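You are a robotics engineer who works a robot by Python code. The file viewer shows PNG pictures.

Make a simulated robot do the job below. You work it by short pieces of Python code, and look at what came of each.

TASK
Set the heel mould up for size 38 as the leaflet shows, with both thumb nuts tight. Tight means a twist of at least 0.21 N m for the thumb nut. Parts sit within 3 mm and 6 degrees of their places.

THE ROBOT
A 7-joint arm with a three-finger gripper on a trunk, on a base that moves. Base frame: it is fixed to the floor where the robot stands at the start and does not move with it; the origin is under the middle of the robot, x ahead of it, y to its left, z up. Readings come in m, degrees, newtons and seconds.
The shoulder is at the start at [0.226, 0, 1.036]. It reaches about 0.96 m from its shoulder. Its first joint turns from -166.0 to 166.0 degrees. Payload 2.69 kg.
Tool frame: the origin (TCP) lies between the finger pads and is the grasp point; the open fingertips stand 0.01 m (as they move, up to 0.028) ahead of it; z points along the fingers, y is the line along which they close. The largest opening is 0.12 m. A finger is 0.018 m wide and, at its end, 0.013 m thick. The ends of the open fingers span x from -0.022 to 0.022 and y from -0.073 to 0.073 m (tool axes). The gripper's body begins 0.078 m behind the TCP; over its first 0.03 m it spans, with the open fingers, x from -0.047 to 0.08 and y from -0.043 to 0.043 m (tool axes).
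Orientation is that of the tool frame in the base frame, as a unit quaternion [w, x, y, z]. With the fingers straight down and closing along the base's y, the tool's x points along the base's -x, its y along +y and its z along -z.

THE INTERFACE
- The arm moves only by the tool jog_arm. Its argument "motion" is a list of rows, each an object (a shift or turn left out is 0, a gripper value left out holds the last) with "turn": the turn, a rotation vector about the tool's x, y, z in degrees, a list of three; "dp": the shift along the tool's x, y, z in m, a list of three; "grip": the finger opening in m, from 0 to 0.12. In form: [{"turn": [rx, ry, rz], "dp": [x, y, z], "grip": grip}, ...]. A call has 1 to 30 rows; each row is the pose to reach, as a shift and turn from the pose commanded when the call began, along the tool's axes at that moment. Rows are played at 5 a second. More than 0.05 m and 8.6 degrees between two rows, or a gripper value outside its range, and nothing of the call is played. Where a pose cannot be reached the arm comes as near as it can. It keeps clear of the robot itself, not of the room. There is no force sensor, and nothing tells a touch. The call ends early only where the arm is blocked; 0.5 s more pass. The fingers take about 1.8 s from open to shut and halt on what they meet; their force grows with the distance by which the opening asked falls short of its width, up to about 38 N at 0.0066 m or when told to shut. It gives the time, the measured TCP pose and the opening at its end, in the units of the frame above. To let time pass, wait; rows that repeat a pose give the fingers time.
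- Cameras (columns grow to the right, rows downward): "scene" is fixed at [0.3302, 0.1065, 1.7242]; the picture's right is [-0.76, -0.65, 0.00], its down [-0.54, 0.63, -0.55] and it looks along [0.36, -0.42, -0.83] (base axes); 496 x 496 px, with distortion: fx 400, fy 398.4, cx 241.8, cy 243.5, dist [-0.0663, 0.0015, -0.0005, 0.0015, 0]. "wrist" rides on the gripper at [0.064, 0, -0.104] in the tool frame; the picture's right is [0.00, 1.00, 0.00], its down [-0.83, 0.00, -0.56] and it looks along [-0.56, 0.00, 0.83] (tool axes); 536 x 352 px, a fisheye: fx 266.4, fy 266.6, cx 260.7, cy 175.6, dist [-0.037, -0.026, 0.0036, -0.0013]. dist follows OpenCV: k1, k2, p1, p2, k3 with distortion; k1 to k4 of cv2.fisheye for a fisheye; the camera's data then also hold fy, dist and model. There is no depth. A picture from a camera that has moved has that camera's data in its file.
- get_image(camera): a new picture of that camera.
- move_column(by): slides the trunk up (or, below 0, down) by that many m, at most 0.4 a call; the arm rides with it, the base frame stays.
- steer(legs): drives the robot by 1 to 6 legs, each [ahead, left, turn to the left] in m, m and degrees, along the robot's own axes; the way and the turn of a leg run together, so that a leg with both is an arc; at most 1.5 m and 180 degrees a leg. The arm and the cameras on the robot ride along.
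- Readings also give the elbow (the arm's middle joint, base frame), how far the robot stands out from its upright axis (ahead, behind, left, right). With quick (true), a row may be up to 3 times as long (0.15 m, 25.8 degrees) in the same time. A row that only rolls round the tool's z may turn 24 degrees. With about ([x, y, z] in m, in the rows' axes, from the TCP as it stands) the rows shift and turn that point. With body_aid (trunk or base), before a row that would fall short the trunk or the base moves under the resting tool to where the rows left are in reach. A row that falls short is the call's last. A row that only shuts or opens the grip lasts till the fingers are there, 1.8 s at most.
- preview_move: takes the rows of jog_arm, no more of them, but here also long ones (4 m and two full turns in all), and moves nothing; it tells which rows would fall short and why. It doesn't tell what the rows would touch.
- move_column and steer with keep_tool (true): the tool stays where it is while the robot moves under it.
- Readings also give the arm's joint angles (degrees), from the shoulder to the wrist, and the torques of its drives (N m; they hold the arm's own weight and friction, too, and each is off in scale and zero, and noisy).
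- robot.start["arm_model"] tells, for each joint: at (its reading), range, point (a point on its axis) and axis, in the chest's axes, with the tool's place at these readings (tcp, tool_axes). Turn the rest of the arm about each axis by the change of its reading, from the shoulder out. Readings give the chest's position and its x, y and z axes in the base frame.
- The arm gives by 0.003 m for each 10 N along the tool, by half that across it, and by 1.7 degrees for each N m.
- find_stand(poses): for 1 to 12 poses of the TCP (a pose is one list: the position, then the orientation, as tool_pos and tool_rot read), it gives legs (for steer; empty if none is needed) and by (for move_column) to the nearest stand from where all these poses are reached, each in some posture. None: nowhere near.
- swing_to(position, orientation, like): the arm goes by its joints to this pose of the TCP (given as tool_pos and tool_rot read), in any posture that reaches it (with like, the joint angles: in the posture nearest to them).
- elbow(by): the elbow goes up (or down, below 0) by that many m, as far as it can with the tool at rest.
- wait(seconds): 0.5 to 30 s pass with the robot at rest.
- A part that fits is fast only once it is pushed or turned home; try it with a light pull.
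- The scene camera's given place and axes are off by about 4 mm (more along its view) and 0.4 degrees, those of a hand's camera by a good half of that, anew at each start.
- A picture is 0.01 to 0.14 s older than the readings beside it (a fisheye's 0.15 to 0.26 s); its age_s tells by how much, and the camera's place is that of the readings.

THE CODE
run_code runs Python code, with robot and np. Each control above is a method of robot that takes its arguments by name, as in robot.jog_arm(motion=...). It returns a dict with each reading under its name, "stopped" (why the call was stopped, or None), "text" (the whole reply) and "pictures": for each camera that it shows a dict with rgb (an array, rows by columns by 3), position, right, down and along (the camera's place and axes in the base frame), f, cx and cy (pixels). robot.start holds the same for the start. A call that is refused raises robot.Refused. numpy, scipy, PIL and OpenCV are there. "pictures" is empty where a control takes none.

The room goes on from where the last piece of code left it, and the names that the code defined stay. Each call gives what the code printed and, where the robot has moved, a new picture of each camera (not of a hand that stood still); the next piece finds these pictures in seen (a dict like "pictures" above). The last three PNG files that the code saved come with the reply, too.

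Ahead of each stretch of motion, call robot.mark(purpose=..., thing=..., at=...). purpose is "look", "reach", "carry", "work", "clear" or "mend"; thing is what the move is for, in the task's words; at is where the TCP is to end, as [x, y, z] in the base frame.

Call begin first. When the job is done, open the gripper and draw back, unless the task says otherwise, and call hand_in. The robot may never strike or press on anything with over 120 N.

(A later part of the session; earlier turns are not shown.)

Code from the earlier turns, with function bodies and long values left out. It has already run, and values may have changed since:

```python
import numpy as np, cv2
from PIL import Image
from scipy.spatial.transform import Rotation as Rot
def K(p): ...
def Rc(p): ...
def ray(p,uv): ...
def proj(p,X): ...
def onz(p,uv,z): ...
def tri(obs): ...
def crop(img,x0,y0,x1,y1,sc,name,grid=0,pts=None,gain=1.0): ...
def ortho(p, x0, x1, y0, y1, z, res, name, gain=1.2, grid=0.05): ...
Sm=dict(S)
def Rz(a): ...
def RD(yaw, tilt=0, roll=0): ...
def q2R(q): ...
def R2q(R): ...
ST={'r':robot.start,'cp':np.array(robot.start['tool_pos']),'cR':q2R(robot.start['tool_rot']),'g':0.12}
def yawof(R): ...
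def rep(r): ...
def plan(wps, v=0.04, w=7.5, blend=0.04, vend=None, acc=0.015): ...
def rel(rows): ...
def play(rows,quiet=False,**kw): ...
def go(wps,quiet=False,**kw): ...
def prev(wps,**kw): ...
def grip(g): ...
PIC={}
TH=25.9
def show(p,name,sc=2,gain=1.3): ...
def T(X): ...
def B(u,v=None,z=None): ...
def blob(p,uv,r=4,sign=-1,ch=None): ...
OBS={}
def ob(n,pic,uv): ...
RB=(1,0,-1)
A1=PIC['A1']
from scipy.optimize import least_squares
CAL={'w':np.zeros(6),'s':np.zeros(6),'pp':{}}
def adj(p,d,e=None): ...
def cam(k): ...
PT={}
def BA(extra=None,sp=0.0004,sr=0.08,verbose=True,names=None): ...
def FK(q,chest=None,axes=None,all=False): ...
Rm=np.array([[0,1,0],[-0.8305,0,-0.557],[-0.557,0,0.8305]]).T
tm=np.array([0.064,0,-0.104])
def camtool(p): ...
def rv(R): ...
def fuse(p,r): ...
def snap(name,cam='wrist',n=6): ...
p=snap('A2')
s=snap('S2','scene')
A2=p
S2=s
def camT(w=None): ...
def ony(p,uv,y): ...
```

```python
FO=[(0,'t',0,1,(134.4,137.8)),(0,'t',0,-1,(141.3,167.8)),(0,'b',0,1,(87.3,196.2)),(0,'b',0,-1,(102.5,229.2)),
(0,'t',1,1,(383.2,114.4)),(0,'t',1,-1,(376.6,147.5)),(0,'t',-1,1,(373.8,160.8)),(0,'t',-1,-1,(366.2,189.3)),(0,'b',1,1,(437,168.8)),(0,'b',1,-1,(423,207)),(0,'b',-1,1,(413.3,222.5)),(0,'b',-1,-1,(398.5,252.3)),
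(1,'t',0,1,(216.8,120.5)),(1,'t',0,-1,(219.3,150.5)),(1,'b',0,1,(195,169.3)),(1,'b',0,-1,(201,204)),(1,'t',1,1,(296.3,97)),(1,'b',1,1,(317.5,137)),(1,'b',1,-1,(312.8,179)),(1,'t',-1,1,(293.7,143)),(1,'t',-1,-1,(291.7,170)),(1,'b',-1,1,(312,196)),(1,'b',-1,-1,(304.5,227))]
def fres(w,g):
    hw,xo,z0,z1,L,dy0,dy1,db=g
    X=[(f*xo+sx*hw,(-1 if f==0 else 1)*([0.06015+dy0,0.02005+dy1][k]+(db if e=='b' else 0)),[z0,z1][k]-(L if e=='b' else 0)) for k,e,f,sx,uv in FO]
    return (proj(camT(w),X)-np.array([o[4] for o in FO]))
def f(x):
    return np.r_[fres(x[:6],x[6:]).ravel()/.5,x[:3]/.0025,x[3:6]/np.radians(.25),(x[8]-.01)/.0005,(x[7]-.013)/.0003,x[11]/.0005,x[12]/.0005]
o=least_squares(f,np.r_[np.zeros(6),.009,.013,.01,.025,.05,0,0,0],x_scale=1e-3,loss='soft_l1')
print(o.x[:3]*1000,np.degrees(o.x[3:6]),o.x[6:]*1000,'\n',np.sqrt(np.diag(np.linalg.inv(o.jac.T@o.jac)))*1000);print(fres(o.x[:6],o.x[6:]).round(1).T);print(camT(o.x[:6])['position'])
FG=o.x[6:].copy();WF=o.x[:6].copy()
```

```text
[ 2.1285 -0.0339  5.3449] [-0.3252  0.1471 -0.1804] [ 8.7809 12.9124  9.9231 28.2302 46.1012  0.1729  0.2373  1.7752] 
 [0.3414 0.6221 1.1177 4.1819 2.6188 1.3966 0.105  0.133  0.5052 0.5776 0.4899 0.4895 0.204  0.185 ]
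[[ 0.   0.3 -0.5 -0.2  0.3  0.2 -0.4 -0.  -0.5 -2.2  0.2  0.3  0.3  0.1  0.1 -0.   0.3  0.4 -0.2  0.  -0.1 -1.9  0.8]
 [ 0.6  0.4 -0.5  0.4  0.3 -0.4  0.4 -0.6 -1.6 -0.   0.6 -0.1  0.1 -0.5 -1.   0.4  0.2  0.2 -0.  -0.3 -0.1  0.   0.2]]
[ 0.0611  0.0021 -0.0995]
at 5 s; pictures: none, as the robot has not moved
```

```python
JW=np.linalg.cholesky(np.linalg.inv(np.linalg.inv(o.jac.T@o.jac)[:6,:6])).T
def ex(P,w): return JW@(w-WF)
import inspect
del OBS['studR']['W0']
ob('rkFL','A2',(297,88.2));ob('rkFL','S0',(131.5,393));ob('rkBL','A2',(294.2,134.2));ob('rkBL','S0',(117,389.3))
ob('plFR','A2',(20,178));ob('plFR','S0',(152,272));ob('plFR','A1',(207.3,244.6))
def BA(extra=None,sp=0.0005,sr=0.1,verbose=True,names=None):
    names=[n for n in (names or OBS) if len(OBS[n])>1];wp=sorted({k for n in names for k in OBS[n] if PIC[k]['model']=='fisheye'})
    allp=sorted({k for n in names for k in OBS[n]})
    X0=np.array([tri([(cam(k),v) for k,v in OBS[n].items()])[0] for n in names])
    idx={k:[i for i,n in enumerate(names) if k in OBS[n]] for k in allp};uv={k:np.array([OBS[names[i]][k] for i in idx[k]]) for k in allp}
    def un(x): return x[:6],x[6:12],{k:x[12+6*i:18+6*i] for i,k in enumerate(wp)},x[12+6*len(wp):].reshape(-1,3)
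    def f(x):
        w,s,pp,X=un(x);r=[JW@(w-WF),s[:3]/np.array([.004,.004,.007]),s[3:]/np.radians(.4)]
        for k in wp: r+=[pp[k][:3]/PIC[k].get('sp',sp),pp[k][3:]/np.radians(PIC[k].get('sr',sr))]
        for k in allp:
            c=adj(PIC[k],w,pp[k]) if k in pp else adj(PIC[k],s)
            e=(np.atleast_2d(proj(c,X[idx[k]]))-uv[k]).ravel()/.3
            r.append(np.sign(e)*np.sqrt(2*2*(np.sqrt(1+e*e/2)-1)))
        if extra: r.append(np.array(extra(dict(zip(names,X)),w)))
        return np.concatenate(r)
    x0=np.r_[CAL['w'],CAL['s'],np.concatenate([CAL['pp'].get(k,np.zeros(6)) for k in wp]),X0.ravel()]
    o=least_squares(f,x0,x_scale=1e-3,max_nfev=30);w,s,pp,X=un(o.x);CAL.update(w=w,s=s);CAL['pp'].update(pp)
    sd=np.sqrt(np.diag(np.linalg.inv(o.jac.T@o.jac)))
    print('cost',o.cost,'w',w[:3]*1000,np.degrees(w[3:]),'sd',sd[:3]*1000,np.degrees(sd[3:6]),'\ns',s[:3]*1000,np.degrees(s[3:]))
    for k in wp: print(k,(T(pp[k][:3])*1000).round(2),np.degrees(T(pp[k][3:])).round(2))
    for n,x in zip(names,X):
        PT[n]=x
        if verbose is True or (verbose and n in verbose): print(n,T(x),{k:(proj(cam(k),x)-v).round(1).tolist() for k,v in OBS[n].items()})
BA()
crop(A2,238,92,280,134,22,'a.png',grid=5,gain=3.2)
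crop(A2,160,95,202,140,20,'b.png',grid=5,gain=1.6)
crop(Sm,118,370,138,390,40,'c.png',grid=5,gain=2.5)
```

```text
cost 14.551253589324265 w [2.2259 0.7554 5.2765] [ 0.0241  0.1045 -0.1881] sd [0.2353 0.4107 1.0947] [0.1222 0.1005 0.0713] 
s [3.6534 1.7724 0.0076] [ 0.0001  0.1646 -0.1909]
A1 [-0.21 -0.22 -0.44] [ 0.02  0.12 -0.12]
A2 [0.19 0.16 0.38] [-0.07 -0.04  0.05]
W0 [0.08 0.06 0.07] [ 0.01 -0.02  0.06]
scFR [ 0.4324 -0.498   0.8213] {'A1': [-0.0, -0.1], 'S1': [-0.1, 0.1], 'W0': [-0.0, 0.1], 'S2': [-0.1, 0.0]}
scFL [ 0.435  -0.3092  0.8222] {'A1': [-0.0, 0.0], 'S0': [0.0, 0.0]}
scBR [ 0.5202 -0.499   0.8223] {'A1': [0.1, -0.0], 'S0': [0.0, -0.1], 'W0': [-0.1, 0.1]}
scBL [ 0.5231 -0.3107  0.8224] {'A1': [-0.0, 0.0], 'S0': [0.0, 0.0]}
pR [ 0.7173 -0.4642  0.8255] {'A1': [-0.1, 0.0], 'S0': [0.1, 0.0], 'W0': [0.1, -0.2], 'A2': [0.0, 0.1]}
pdR [ 0.718  -0.4141  0.8255] {'A1': [-0.0, -0.1], 'S0': [0.0, 0.1], 'A2': [-0.0, 0.1]}
psm [ 0.7183 -0.3911  0.8255] {'A1': [0.0, -0.1], 'S0': [0.1, -0.0], 'A2': [0.0, 0.1]}
pbig [ 0.7188 -0.3648  0.8254] {'A1': [-0.0, -0.1], 'S0': [0.1, 0.0], 'A2': [0.0, 0.1]}
pdL [ 0.7191 -0.3418  0.8255] {'A1': [0.0, -0.1], 'S0': [0.0, 0.0], 'A2': [-0.0, 0.1]}
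pL [ 0.7198 -0.2915  0.8258] {'A1': [-0.0, 0.0], 'S0': [0.0, 0.0]}
nut1 [ 0.579  -0.4152  0.8137] {'A1': [0.0, -0.1], 'S0': [0.1, 0.1], 'A2': [-0.0, 0.1]}
hole [ 0.4777 -0.4044  0.8187] {'A1': [-0.0, 0.1], 'S0': [0.1, 0.1]}
studL [ 0.4789 -0.3183  0.9052] {'A1': [-0.0, 0.0], 'S0': [0.1, 0.1]}
studR [ 0.4765 -0.4902  0.9057] {'A1': [0.0, -0.0], 'S2': [0.0, -0.0]}
dow1 [ 0.6394 -0.3065  0.8413] {'A1': [-0.0, 0.1], 'S0': [0.1, -0.0], 'A2': [0.0, -0.0]}
dow2 [ 0.6404 -0.2567  0.8403] {'A1': [-0.1, 0.2], 'S0': [0.1, -0.1], 'A2': [0.1, -0.1]}
br1 [ 0.6366 -0.5072  0.8294] {'A1': [-0.1, 0.0], 'S0': [-0.0, 0.1]}
br2 [ 0.6378 -0.4569  0.8295] {'A1': [0.1, -0.2], 'S0': [-0.2, -0.2], 'A2': [-0.1, -0.0]}
br3 [ 0.6384 -0.4067  0.8296] {'A1': [0.0, -0.1], 'S0': [0.0, -0.0], 'A2': [-0.0, 0.0]}
spr [ 0.6383 -0.3568  0.8296] {'A1': [-0.1, 0.2], 'S0': [0.0, 0.1], 'A2': [0.0, -0.1]}
l1 [ 0.521  -0.7194  0.8067] {'S0': [0.0, 0.0], 'W0': [-0.0, 0.0], 'A1': [0.0, 0.0]}
l2 [ 0.497  -0.7215  0.8072] {'S0': [-0.0, 0.1], 'W0': [-0.0, -0.0], 'A1': [-0.0, 0.0]}
o1 [ 0.6722 -0.5921  0.8066] {'S0': [-0.0, -0.1], 'W0': [0.1, -0.1], 'A1': [-0.0, -0.0]}
o2 [ 0.6652 -0.5687  0.8068] {'S0': [-0.1, -0.1], 'W0': [0.1, 0.0], 'A1': [-0.0, -0.1]}
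h1hole [ 0.5088 -0.5977  0.8569] {'W0': [-0.0, 0.1], 'A1': [0.0, -0.0], 'S2': [-0.0, 0.0]}
inBL [ 0.5095 -0.3515  0.8418] {'A1': [0.0, -0.0], 'S0': [-0.0, -0.0]}
inFL [ 0.4473 -0.3505  0.8421] {'A1': [-0.0, 0.1], 'S0': [0.3, 0.1]}
inBR [ 0.5075 -0.4579  0.8425] {'A1': [-0.0, 0.0], 'S0': [0.0, 0.0]}
outFL [ 0.4367 -0.3393  0.8414] {'A1': [0.0, -0.1], 'S0': [-0.2, -0.1]}
outBL [ 0.521  -0.3406  0.8415] {'A1': [0.0, -0.0], 'S0': [-0.1, -0.1]}
inFR [ 0.4468 -0.4581  0.8374] {'S2': [0.1, 0.1], 'A1': [-0.0, 0.1]}
outFR [ 0.4356 -0.4693  0.8357] {'S2': [-0.1, -0.0], 'A1': [0.0, -0.0]}
rkFL [ 0.622  -0.1822  0.8205] {'A2': [-0.0, -0.1], 'S0': [-0.4, -0.1]}
rkBL [ 0.6567 -0.1816  0.8157] {'A2': [-0.0, 0.0], 'S0': [0.1, 0.1]}
plFR [ 0.6899 -0.4794  0.8246] {'A2': [-0.0, -0.4], 'S0': [-0.6, -0.5], 'A1': [0.1, 0.1]}
at 5 s; pictures: a.png, b.png, c.png
```

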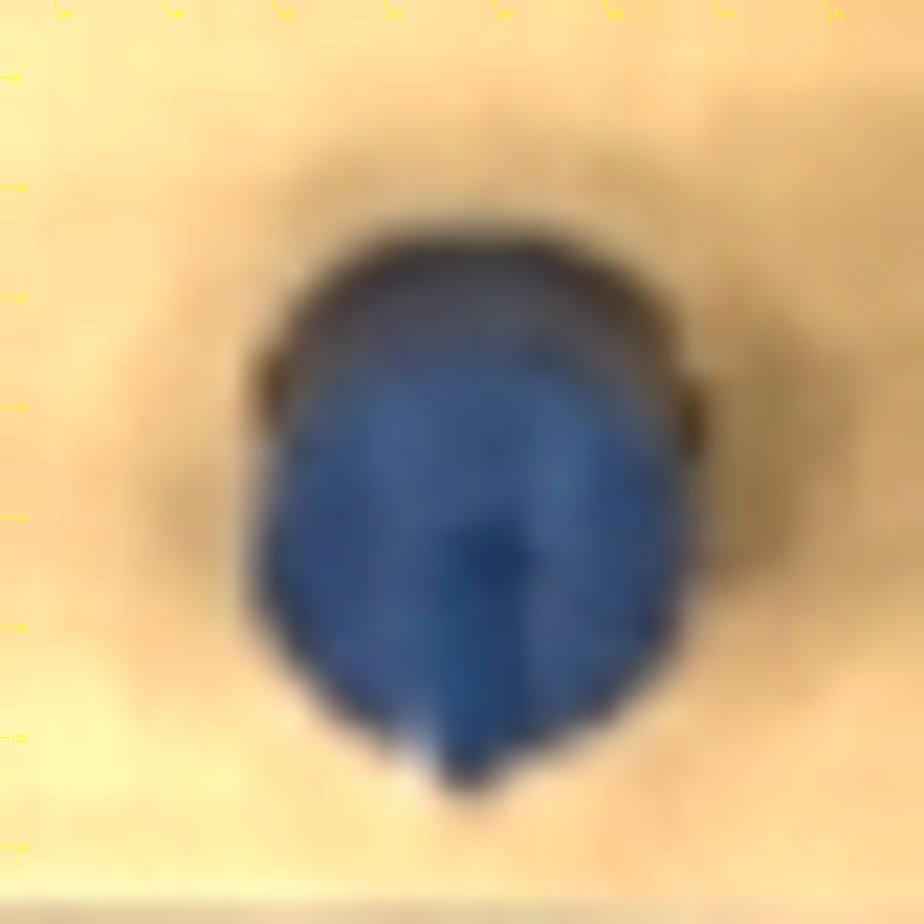

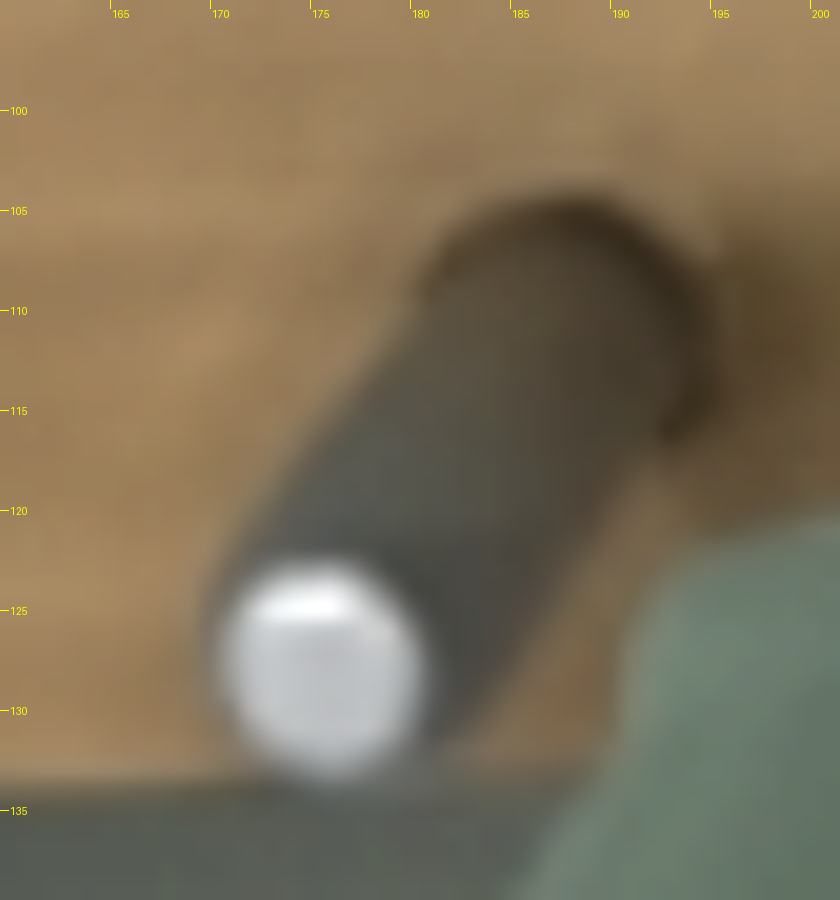

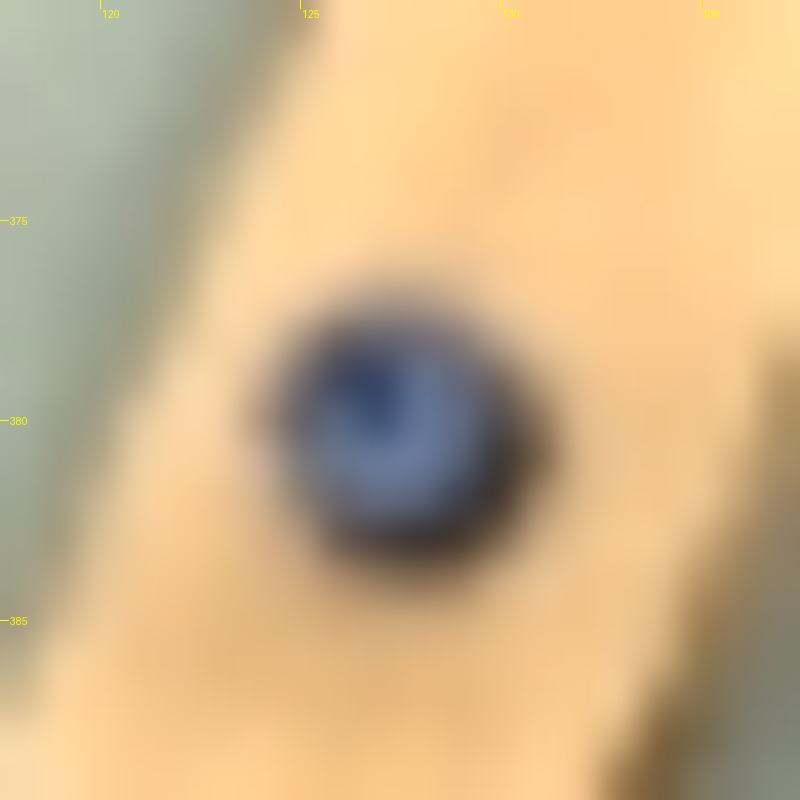

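```python
def onvert(p,uv,xy):
    d=ray(p,uv);o=p['position'];t=((np.array(xy[:2])-o[:2])@d[:2])/(d[:2]@d[:2]);X=o+d*t;return X[2],np.linalg.norm(X[:2]-xy[:2])
c=cam('A2')
print(onvert(c,(187.6,111.3),PT['dow2']),onvert(c,(125.6,114.6),PT['dow1']))
for z in (0.812,0.814,0.816): print(z,T(onz(c,[(187.6,111.3),(125.6,114.6),(259,111.8),(248.6,110),(269.3,111),(297,88.2),(294.2,134.2)],z)).round(4).tolist())
print(T(tri([(c,(258.6,116.3)),(cam('S0'),(127.3,380.3))])[0]),T(tri([(c,(258.4,125.8)),(cam('S0'),(126.3,378.3))])[0]))
cp0=B(0.6408,-0.2066,0)
print(onvert(c,(258.6,116.3),cp0),onvert(c,(258.4,125.8),cp0))
print(T(onz(c,[(248.4,116.3),(268.6,116.3)],0.822)))
print(T(onz(c,[(169.3,125),(183.3,130.5)],0.837)))
a=cam('A1');print(T(onz(a,[(250.5,100.4),(265,100.6),(257.7,93.6),(257.7,107.4)],0.8187)), onvert(a,(257.7,97.6),PT['hole']))
print(T(c['position']),T(A2['tp']))
```

```text
(np.float64(0.8110420009041448), np.float64(0.00023380716948925886)) (np.float64(0.812493354676411), np.float64(0.0003628348281511234))
0.812 [[0.6402, -0.2562, 0.812], [0.6393, -0.307, 0.812], [0.6417, -0.2062, 0.812], [0.6404, -0.2132, 0.812], [0.6411, -0.1991, 0.812], [0.6243, -0.181, 0.812], [0.6584, -0.1811, 0.812]]
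0.814 [[0.6395, -0.2556, 0.814], [0.6386, -0.3058, 0.814], [0.641, -0.2061, 0.814], [0.6397, -0.2131, 0.814], [0.6404, -0.1992, 0.814], [0.6238, -0.1813, 0.814], [0.6575, -0.1813, 0.814]]
0.816 [[0.6388, -0.255, 0.816], [0.6379, -0.3046, 0.816], [0.6403, -0.2061, 0.816], [0.639, -0.213, 0.816], [0.6396, -0.1993, 0.816], [0.6232, -0.1815, 0.816], [0.6566, -0.1816, 0.816]]
[ 0.6425 -0.2063  0.8175] [ 0.6387 -0.2058  0.8418]
(np.float64(0.8231412625656434), np.float64(0.00029867131116462643)) (np.float64(0.8390407503387997), np.float64(0.00035898426480180707))
[[ 0.6412 -0.2129  0.822 ]
 [ 0.6412 -0.1998  0.822 ]]
[[ 0.6399 -0.2618  0.837 ]
 [ 0.644  -0.253   0.837 ]]
[[ 0.4775 -0.4119  0.8187]
 [ 0.4777 -0.3968  0.8187]
 [ 0.4701 -0.4044  0.8187]
 [ 0.4853 -0.4044  0.8187]] (np.float64(0.8077395691964804), np.float64(6.376044234615202e-05))
[ 0.5797 -0.2045  0.9843] [ 0.6394 -0.2073  0.8836]
at 5 s; pictures: none, as the robot has not moved
```

```python
def act(k):
    p=PIC[k];e=CAL['pp'].get(k,np.zeros(6));return p['tp']+e[:3],Rot.from_rotvec(e[3:]).as_matrix()@p['tR']
def off(k): return act(k)[0]-PIC[k]['src']['cmd'][0]
def circ(C,r,n=24,ax=None):
    a=np.linspace(0,2*np.pi,n,endpoint=False);return np.array(C)+r*np.c_[np.cos(a),np.sin(a),0*a]
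print(T(off('A2')))
core=B(0.6415,-0.2063,0.8412)
r=go([(core-off('A2'),RD(TH),0.028)],v=0.02)
p=snap('A3')
pts=proj(cam('A3'),np.r_[circ(B(0.6415,-0.2063,0.822),0.0065),circ(B(0.6415,-0.2063,0.812),0.007),[B(0.6415,-0.2063,0.839)]])
crop(p,190,80,340,220,7,'a.png',grid=10,gain=1.8,pts=pts)
```

```text
[ 0.0016  0.0009 -0.001 ]
t 6.4 pos [0.6668, 0.0947, 0.8423] yaw 25.65 z [ 0.  0. -1.] w 0.0282 stopped None
  meas-cmd mm [0.7 1.6 0.1] rot [0.   0.   0.25] q [-69.1, 94.1, 86.5, 113.7, 84.8, 91.6, 109.4] tq [-0.38, 16.06, -8.58, 0.05, 0.0, 0.19, 0.08] elbow [0.3838, 0.3242, 1.064]
A3 cam [ 1.9 -0.2  0.5] [-0.01  0.12 -0.21] fk [ 1.7  0.7 -0.6] [-0.03  0.04  0.09] read [1.3 1.1 0.1] [0.   0.   0.25]
at 6 s; pictures: scene, wrist, a.png
```

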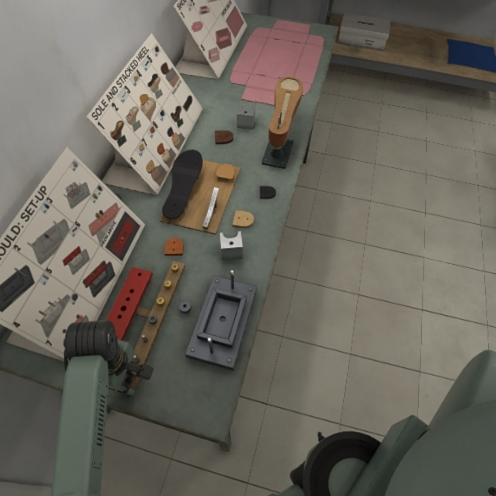

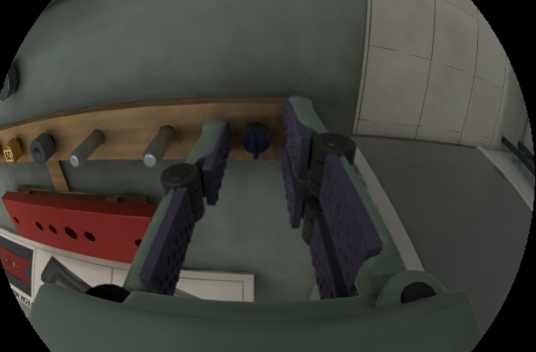

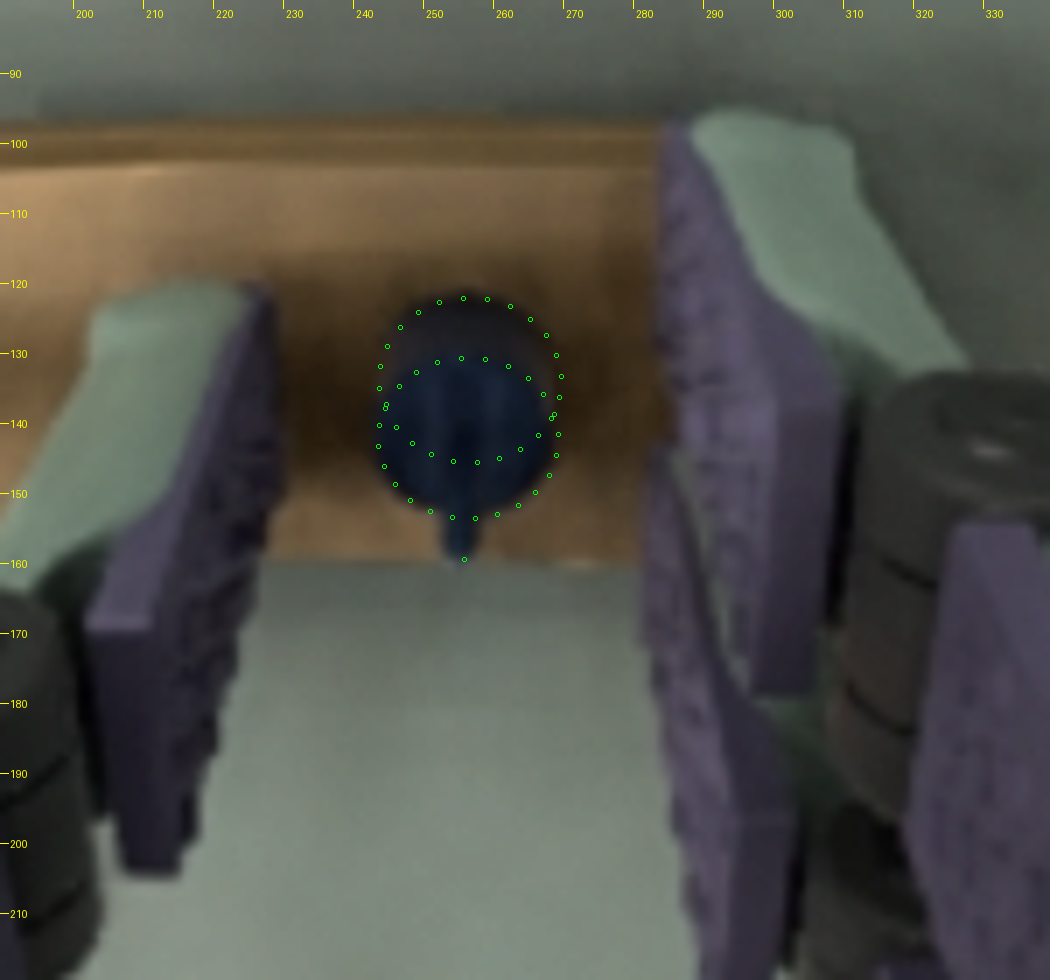

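```python
def auto(k,spec,show=True):
    # spec: name -> (radius m, sign, channel)
    c=cam(k);out={}
    for n,(rad,sg,ch) in spec.items():
        uv=proj(c,PT[n]);rp=np.linalg.norm(proj(c,circ(PT[n],rad))-uv,axis=1).max()+1.2
        try: b=blob(c,uv,rp,sg,ch)
        except Exception as e: print(n,'fail');continue
        ob(n,k,b);out[n]=(np.array(b)-uv).round(1).tolist()
    if show: print(k,out)
PLH={'pR':(.0045,-1,(1,0,0)),'pdR':(.0052,-1,(1,0,0)),'psm':(.0052,-1,(1,0,0)),'pbig':(.0072,-1,(1,0,0)),'pdL':(.0052,-1,(1,0,0)),'pL':(.0045,-1,(1,0,0))}
auto('A3',{**{n:PLH[n] for n in ['pR','pdR','psm','pbig','pdL']},'dow1':(.0035,1,None),'dow2':(.0035,1,None)})
BA(verbose=['dow1','dow2','pbig','hole'])
print(T(act('A3')[0]))
r=grip(0.0075)
p=snap('A4')
crop(p,190,80,340,220,7,'a.png',grid=10,gain=1.8)
```

```text
A3 {'pR': [0.1, -1.0], 'pdR': [0.2, -1.1], 'psm': [0.2, -1.0], 'pbig': [0.1, -1.1], 'pdL': [0.0, -1.2], 'dow1': [0.3, -1.2], 'dow2': [-0.7, -1.1]}
cost 16.130535672074615 w [2.2919 0.8343 5.2693] [ 0.0598  0.0751 -0.1915] sd [0.2294 0.3999 1.0942] [0.1147 0.0977 0.0712] 
s [3.2937 1.7219 0.0708] [-0.0037  0.1998 -0.1932]
A1 [-0.27 -0.28 -0.53] [ 0.03  0.14 -0.13]
A2 [ 0.12 -0.01  0.13] [-0.03 -0.02  0.05]
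A3 [0.13 0.23 0.34] [-0.06 -0.03  0.01]
W0 [0.09 0.05 0.08] [ 0.   -0.02  0.06]
pbig [ 0.7187 -0.3651  0.825 ] {'A1': [-0.0, -0.1], 'S0': [0.1, 0.0], 'A2': [0.0, 0.1], 'A3': [-0.0, 0.0]}
hole [ 0.4775 -0.4045  0.8186] {'A1': [-0.0, 0.1], 'S0': [0.1, 0.1]}
dow1 [ 0.6394 -0.3067  0.8409] {'A1': [-0.0, 0.1], 'S0': [0.1, -0.0], 'A2': [0.1, -0.0], 'A3': [-0.1, 0.0]}
dow2 [ 0.6402 -0.2569  0.8402] {'A1': [-0.0, 0.3], 'S0': [0.1, -0.1], 'A2': [-0.1, -0.1], 'A3': [0.1, -0.0]}
[ 0.6416 -0.2063  0.8426]
t 7.4 pos [0.6672, 0.093, 0.8421] yaw 25.65 z [ 0.  0. -1.] w 0.0116 stopped None
  meas-cmd mm [ 1.1 -0.1 -0.1] rot [0.   0.   0.25] q [-69.1, 94.0, 86.6, 113.8, 84.9, 91.5, 109.3] tq [-1.88, 16.53, -8.95, -0.21, 0.16, 0.36, 0.05] elbow [0.3851, 0.3231, 1.0619]
A4 cam [ 1.1 -0.5  0.9] [ 0.   -0.03 -0.11] fk [ 1.4  0.2 -2. ] [0.01 0.07 0.08] read [ 0.9 -0.6 -0.1] [0.   0.   0.25]
at 7 s; pictures: scene, wrist, a.png
```

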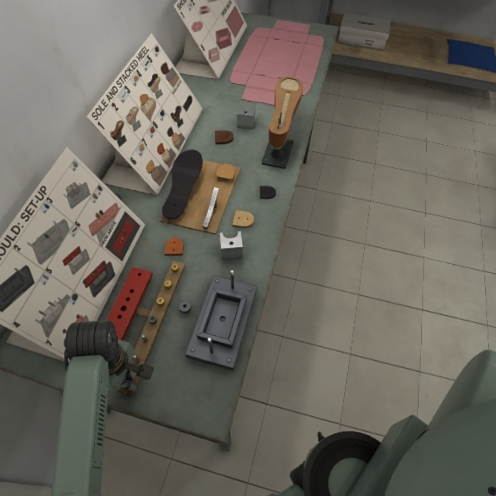

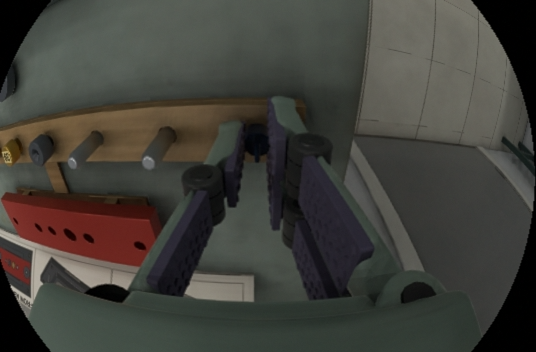

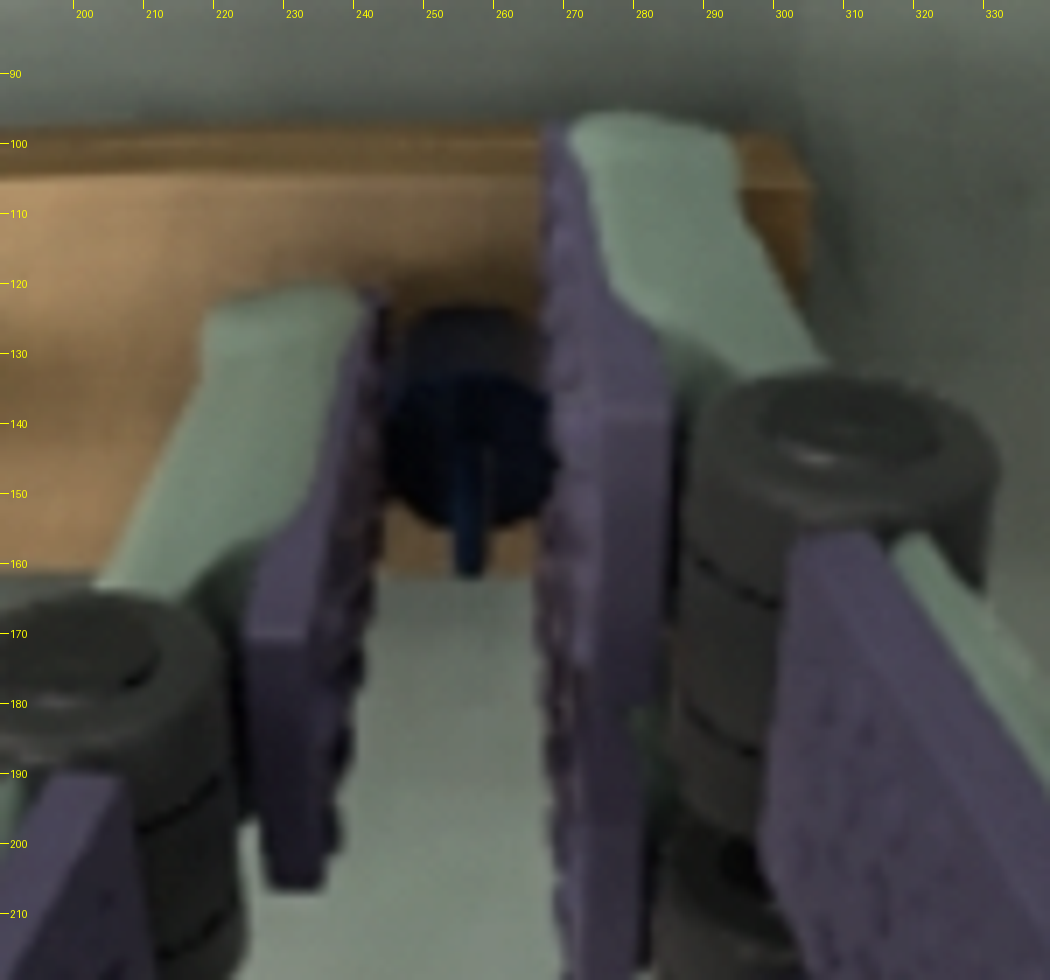

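```python
robot.mark(purpose='carry',thing='core pin',at=B(0.4775,-0.4045,0.848).tolist())
o_=off('A3')
r=go([(ST['cp']+[0,0,0.03],RD(TH),None,0.02),(B(0.62,-0.24,0.945),RD(TH),None),(B(0.49,-0.39,0.945),RD(TH),None),(B(0.4775,-0.405,0.872)-o_,RD(TH),None,0.03)],blend=0.04)
p=snap('A5')
pts=proj(cam('A5'),np.r_[circ(PT['hole'],0.007),[PT[n] for n in ['scFR','scFL','scBR','scBL','studL','studR','nut1']]])
crop(p,0,0,536,352,2.4,'a.png',grid=20,gain=1.3,pts=pts)
crop(p,190,80,340,220,7,'b.png',grid=10,gain=1.8,pts=pts)
```

```text
t 10.3 pos [0.605, -0.1575, 0.8708] yaw 25.65 z [-0.0024  0.0015 -1.    ] w 0.0116 stopped None
  meas-cmd mm [-0.2 -0.2 -0.9] rot [-0.14  0.09  0.25] q [-39.3, 102.9, 86.1, 120.9, 77.0, 86.8, 72.5] tq [-1.48, 15.45, -9.35, -1.18, 0.07, 0.08, 0.17] elbow [0.5215, 0.1945, 1.1152]
A5 cam [ 1.1 -0.1 -0.3] [-0.1   0.05 -0.15] fk [ 1.9  0.9 -1.1] [-0.09 -0.09  0.06] read [-0.3 -0.1 -0.9] [-0.14  0.09  0.25]
at 10 s; pictures: scene, wrist, a.png, b.png
```

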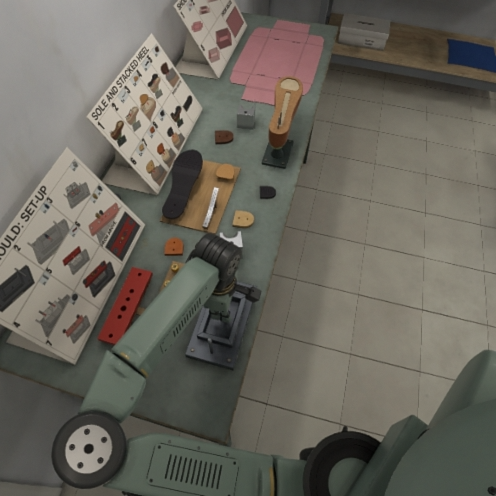

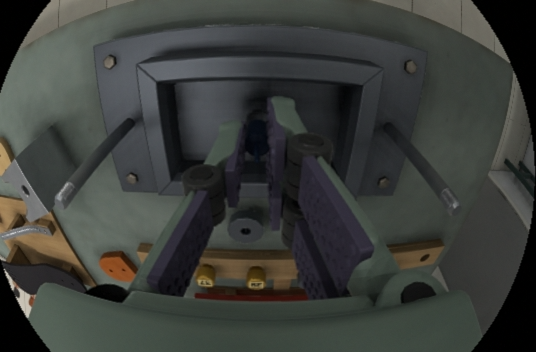

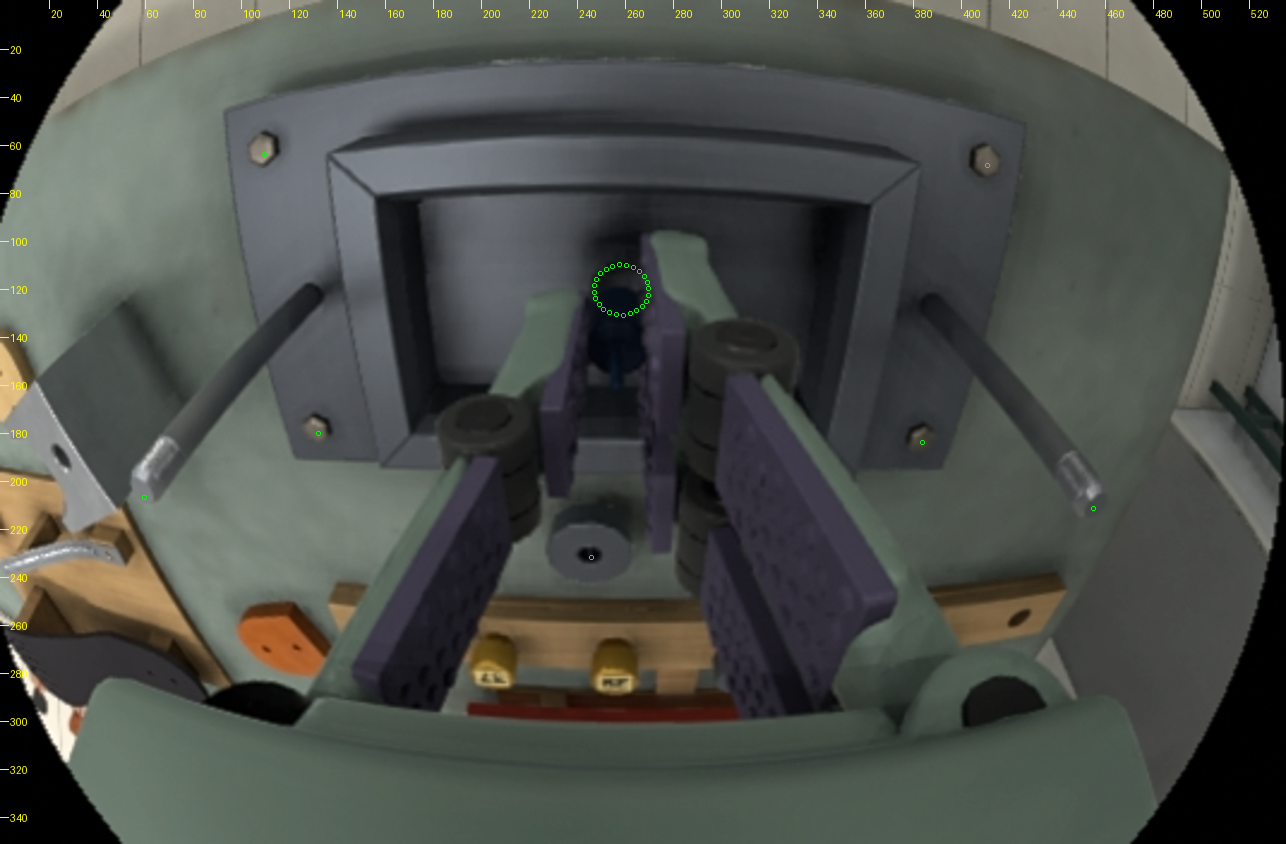

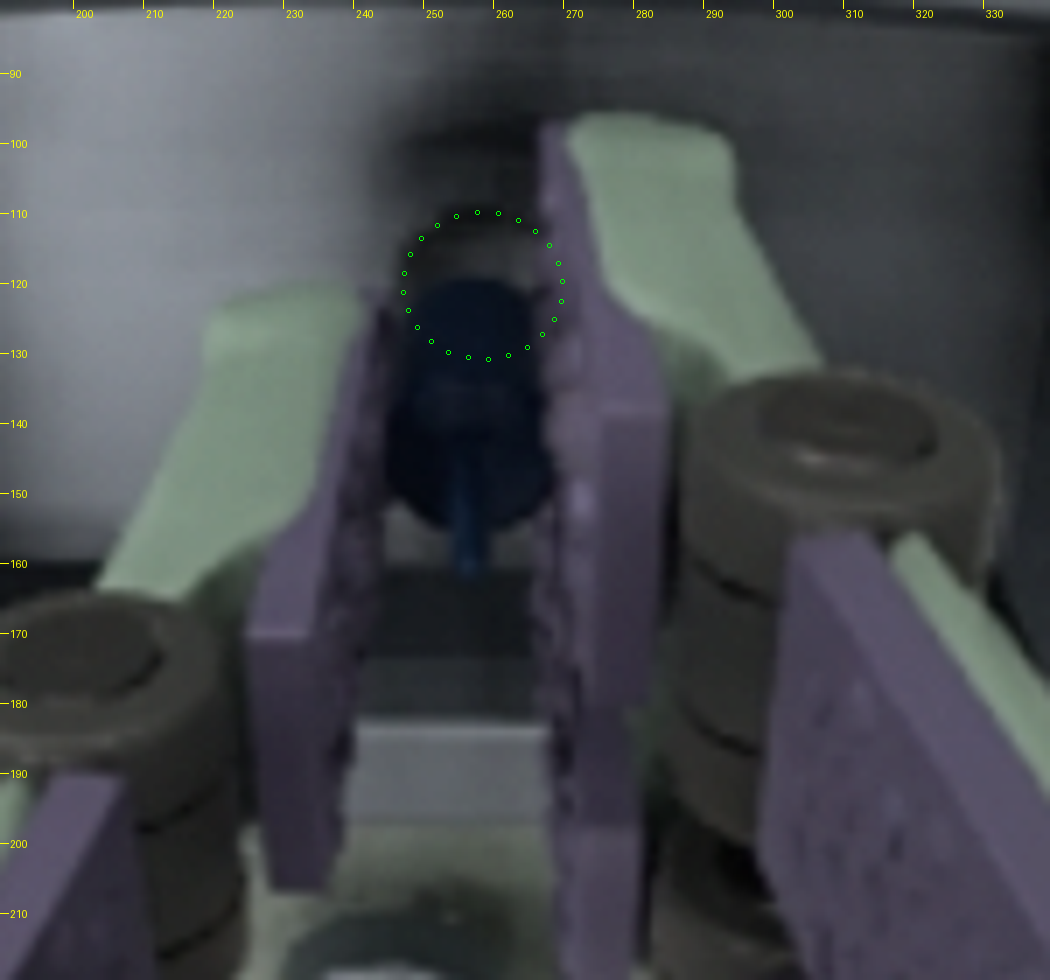

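```python
A5=p
SCR={n:(.0055,1,RB) for n in ['scFR','scFL','scBR','scBL']}
auto('A5',{**SCR,'nut1':(.004,-1,None),'h1hole':(.0055,-1,None),'o1':(.002,-1,(1,0,0)),'o2':(.002,-1,(1,0,0))})
BA(verbose=['scFR','scFL','scBR','scBL','hole','nut1','studL','studR','h1hole'])
def intool(k,X):
    P,R=act(k);return (np.array(X)-P)@R
print('hole in tool',intool('A5',PT['hole'])*1000,'centre of screws',T(np.mean([PT[n] for n in SCR],0)))
ct=camT()
def onzt(uv,z): return onz(ct,uv,z)
print('pin top',onzt((256.8,144),0.0197)*1000,'tip',onzt((256.4,161),0.0027)*1000,'bottom near',onzt((257,119.3),0.040)*1000,onzt((257,119.3),0.038)*1000)
crop(A5,40,165,100,225,14,'a.png',grid=10,gain=1.5,pts=proj(cam('A5'),PT['studR']))
crop(A5,420,170,480,230,14,'b.png',grid=10,gain=1.8,pts=proj(cam('A5'),PT['studL']))
pts=np.r_[proj(ct,circ([0,0.0007,0.0197],.0065)),proj(ct,circ([0,0.0007,0.04],.0065))]
crop(A5,235,100,285,170,14,'c.png',grid=10,gain=3,pts=pts)
```

```text
A5 {'scFR': [-0.7, -1.9], 'scFL': [-0.3, -1.5], 'scBR': [-0.9, -1.7], 'scBL': [-0.4, -1.5], 'nut1': [-0.7, -0.9], 'h1hole': [0.9, -2.7], 'o1': [-1.0, -0.3], 'o2': [-1.2, -0.5]}
cost 24.5053688333634 w [2.3388 0.9783 5.3703] [ 0.1332  0.053  -0.1681] sd [0.2206 0.3918 1.0931] [0.1084 0.0935 0.0692] 
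s [ 2.7732  1.5467 -0.5285] [-0.013   0.2626 -0.1642]
A1 [-0.61 -0.38 -0.53] [ 0.03  0.11 -0.17]
A2 [ 0.03 -0.06  0.06] [-0.02 -0.01  0.04]
A3 [-0.04  0.2   0.21] [-0.05 -0.02 -0.  ]
A5 [0.69 0.25 0.2 ] [-0.01  0.04  0.06]
W0 [-0.02 -0.03  0.07] [-0.01 -0.04  0.03]
scFR [ 0.4316 -0.4984  0.8212] {'A1': [-0.2, -0.1], 'S1': [-0.0, 0.0], 'W0': [0.1, 0.1], 'S2': [-0.1, -0.0], 'A5': [0.1, 0.0]}
scFL [ 0.4345 -0.3093  0.8221] {'A1': [0.1, -0.0], 'S0': [0.0, -0.0], 'A5': [-0.0, 0.0]}
scBR [ 0.5195 -0.4996  0.8216] {'A1': [0.0, -0.1], 'S0': [0.0, -0.1], 'W0': [-0.1, 0.0], 'A5': [0.0, 0.0]}
scBL [ 0.5227 -0.3109  0.8215] {'A1': [-0.0, -0.1], 'S0': [0.0, 0.1], 'A5': [-0.0, 0.1]}
nut1 [ 0.5785 -0.4156  0.8131] {'A1': [0.0, -0.1], 'S0': [0.1, 0.1], 'A2': [-0.1, 0.1], 'A5': [0.0, -0.0]}
hole [ 0.4771 -0.4047  0.8183] {'A1': [-0.0, 0.1], 'S0': [0.1, 0.1]}
studL [ 0.4786 -0.3184  0.9049] {'A1': [-0.0, 0.0], 'S0': [0.1, 0.0]}
studR [ 0.4758 -0.4905  0.9056] {'A1': [0.0, -0.0], 'S2': [0.0, -0.0]}
h1hole [ 0.509  -0.5994  0.8541] {'W0': [-0.5, -0.4], 'A1': [0.5, -0.2], 'S2': [-0.2, 0.1], 'A5': [-0.4, 0.3]}
hole in tool [ 0.0589  0.6566 52.7703] centre of screws [ 0.4771 -0.4045  0.8216]
pin top [-0.6344  0.4517 19.7   ] tip [-0.5424  0.503   2.7   ] bottom near [ 4.7411  0.301  40.    ] [ 5.5328  0.3301 38.    ]
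at 10 s; pictures: a.png, b.png, c.png
```

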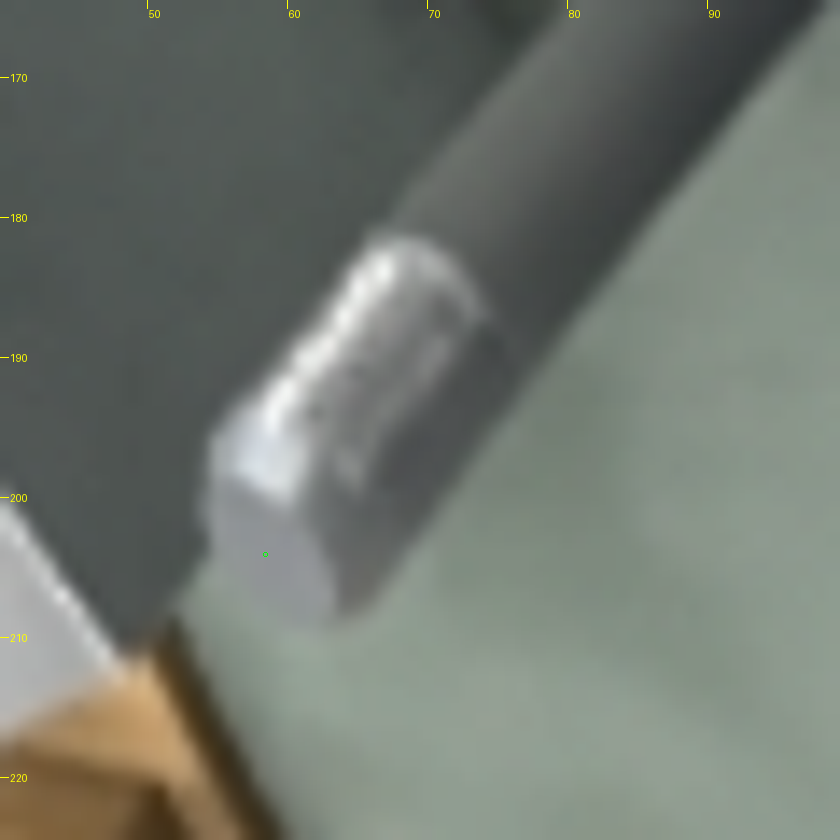

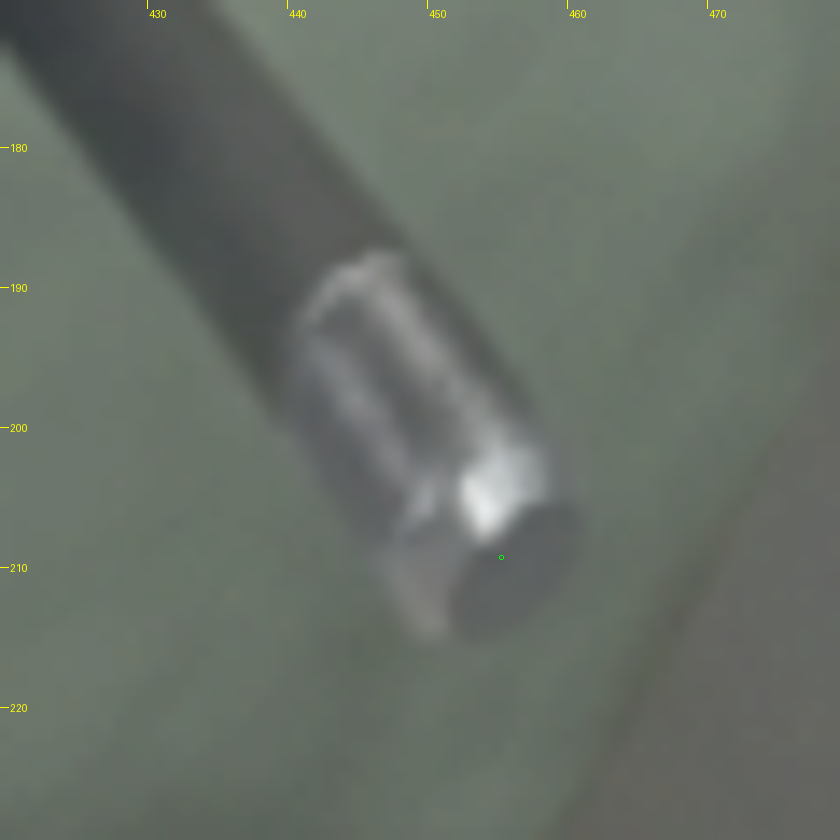

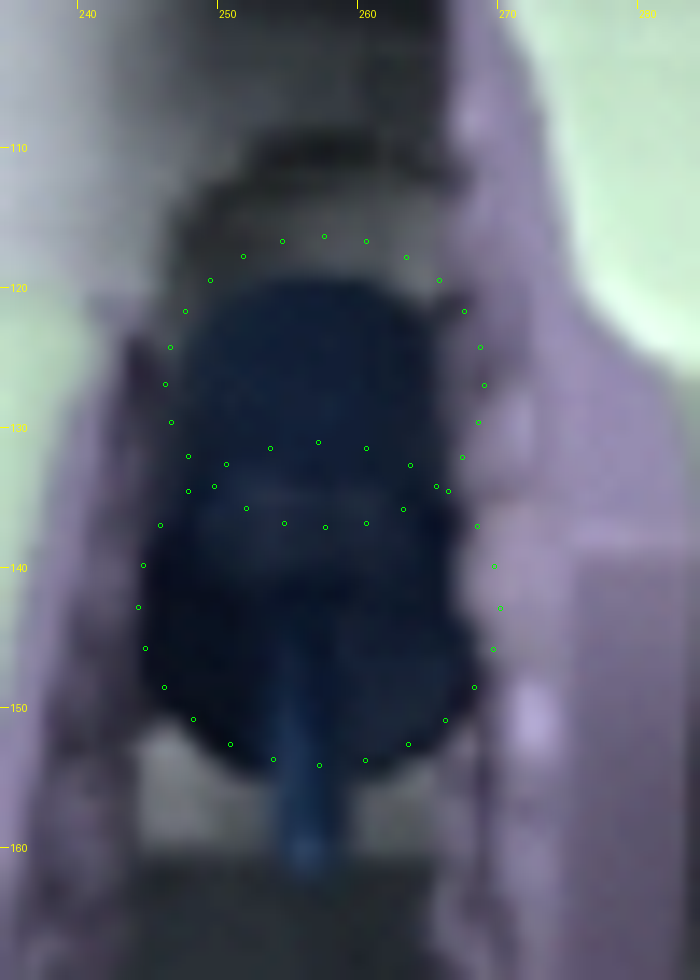

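```python
ob('studR','A5',(58.5,204.2));ob('studL','A5',(456.2,210))
P5,R5=act('A5')
d=PT['hole']-(P5+R5@np.array([-0.0004,0.0005,0.0395]));print(T(d)*1000)
base=ST['cp']+[d[0],d[1],0]
r=go([(base+[0,0,d[2]+0.003],RD(TH),None,0.01),(base+[0,0,d[2]-0.0098],RD(TH),None,0.005)],blend=0.003)
p=snap('A6')
crop(p,190,80,340,220,7,'b.png',grid=10,gain=2.2)
```

```text
[ -0.4675   0.1777 -13.2697]
t 11.3 pos [0.6062, -0.1557, 0.8503] yaw 25.77 z [ 0.0039  0.0009 -1.    ] w 0.0116 stopped None
  meas-cmd mm [1.4 1.6 1.7] rot [ 0.05 -0.22  0.13] q [-39.0, 101.5, 88.7, 121.6, 79.8, 85.1, 71.9] tq [0.2, 13.03, -7.11, -0.21, -0.49, -0.25, 0.14] elbow [0.5227, 0.1972, 1.1096]
A6 cam [ 1.9  1.5 -0.1] [-0.02 -0.17 -0.2 ] fk [2.3 0.1 0.4] [ 0.1  -0.29  0.1 ] read [2.  0.8 1.7] [ 0.05 -0.22  0.13]
at 11 s; pictures: scene, wrist, b.png
```

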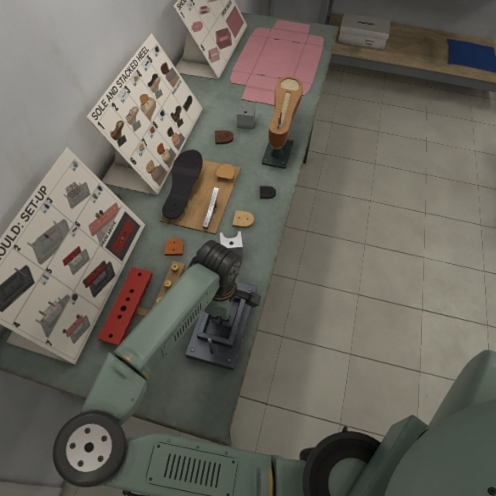

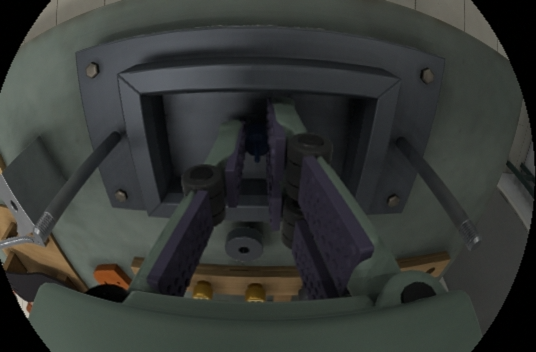

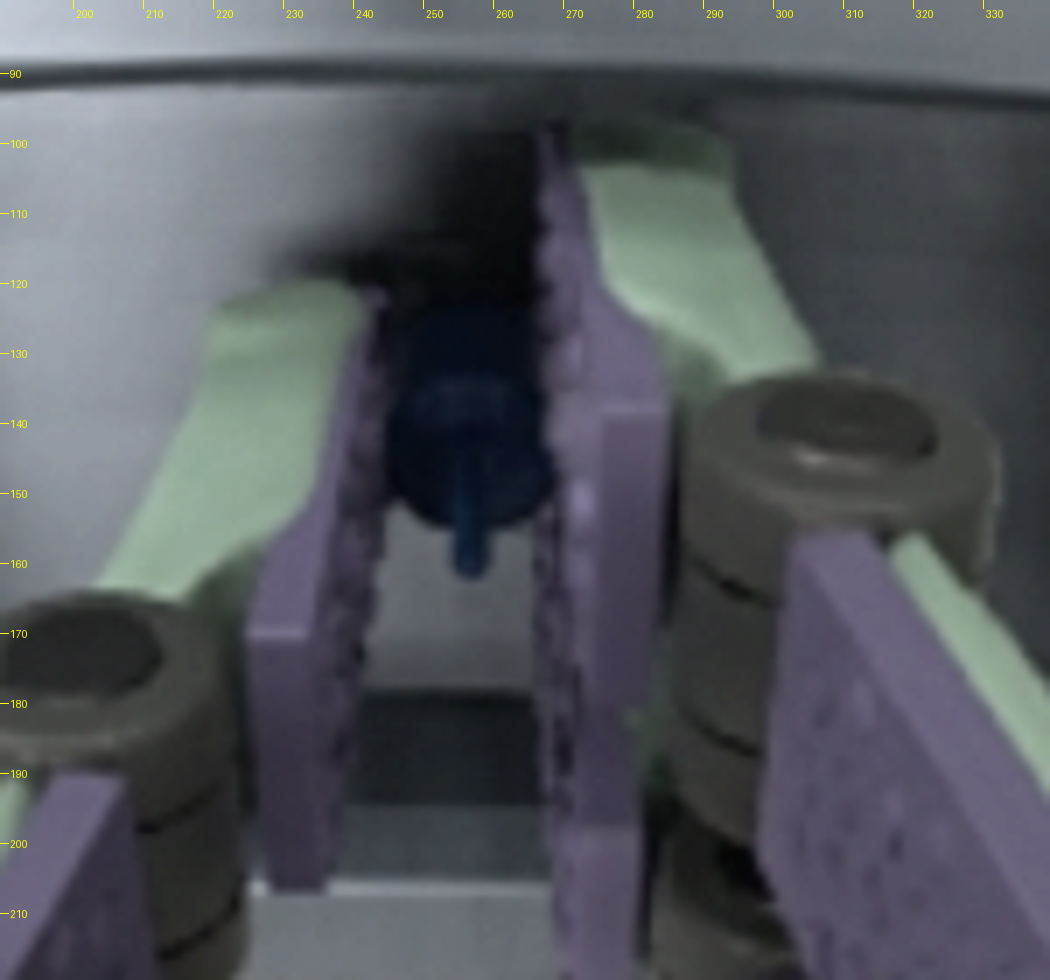

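```python
A6=p
auto('A6',{**SCR,'nut1':(.004,-1,None)})
del OBS['h1hole']['A5']
BA(verbose=['hole','studL','studR','h1hole'])
print('TCP',T(act('A6')[0]))
cS=cam('S2')
h1=T(onz(cS,[(219.2,231.8),(240.3,230.4),(242.4,246.3),(220.4,248.3),(230.9,242.7),(229.5,237.3)],PT['h1hole'][2]));print(h1,np.linalg.norm(np.diff(h1[[0,1,2,3,0]],axis=0),axis=1))
print(onvert(cS,(221.3,259),B(h1[3])),onvert(cS,(241.7,257.8),B(h1[2])))
Sa=snap('S3','scene',n=16)
crop(Sa,228,95,262,135,22,'a.png',grid=5,gain=1.5)
crop(S2,212,222,250,265,22,'b.png',grid=5,gain=1.0)
src=np.float32([(67,147),(145,225),(74.5,364.5),(-32,310)])
H=cv2.getPerspectiveTransform(np.float32([(3000,0),(3000,2250),(0,2250),(0,0)]),src)
im=cv2.warpPerspective(Sa['rgb'],H,(3000,2250),flags=cv2.INTER_LANCZOS4|cv2.WARP_INVERSE_MAP)[100:900,1800:3000]
Image.fromarray(np.clip(im*1.4,0,255).astype(np.uint8)).save('c.png')
```

```text
A6 {'scFR': [1.2, 0.4], 'scFL': [-0.8, 0.9], 'scBR': [0.6, -0.1], 'scBL': [-0.7, 0.5], 'nut1': [-0.1, 0.1]}
cost 20.88892137332587 w [2.3131 0.9115 5.3579] [ 0.1001  0.0647 -0.1824] sd [0.2159 0.3873 1.0923] [0.1044 0.0913 0.0677] 
s [ 3.0295  1.5575 -0.4865] [-0.0132  0.2419 -0.1475]
A1 [-0.53 -0.34 -0.54] [ 0.01  0.13 -0.19]
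A2 [ 0.08 -0.06  0.08] [-0.02 -0.02  0.03]
A3 [0.03 0.21 0.24] [-0.05 -0.02 -0.  ]
A5 [ 0.88  0.2  -0.2 ] [ 0.04 -0.01  0.04]
A6 [-0.39 -0.    0.37] [-0.03  0.03  0.05]
W0 [-0.01 -0.01  0.05] [-0.02 -0.02  0.05]
hole [ 0.4773 -0.4047  0.8182] {'A1': [-0.0, 0.1], 'S0': [0.1, 0.1]}
studL [ 0.4786 -0.3185  0.9053] {'A1': [0.1, 0.1], 'S0': [0.1, -0.0], 'A5': [-0.0, -0.0]}
studR [ 0.4762 -0.4908  0.9049] {'A1': [-0.0, -0.1], 'S2': [-0.1, -0.1], 'A5': [0.0, 0.0]}
h1hole [ 0.5082 -0.5982  0.8565] {'W0': [-0.0, 0.1], 'A1': [0.0, -0.0], 'S2': [-0.0, 0.0]}
TCP [ 0.477  -0.4048  0.8498]
[[ 0.5476 -0.624   0.8565]
 [ 0.4947 -0.6427  0.8565]
 [ 0.4766 -0.5951  0.8565]
 [ 0.5299 -0.5747  0.8565]
 [ 0.5083 -0.5984  0.8565]
 [ 0.5164 -0.6139  0.8565]] [0.0561 0.0509 0.0571 0.0524]
(np.float64(0.8030775533057886), np.float64(0.0002906805951346376)) (np.float64(0.7991912950030786), np.float64(0.0015416529050526564))
at 11 s; pictures: a.png, b.png, c.png
```

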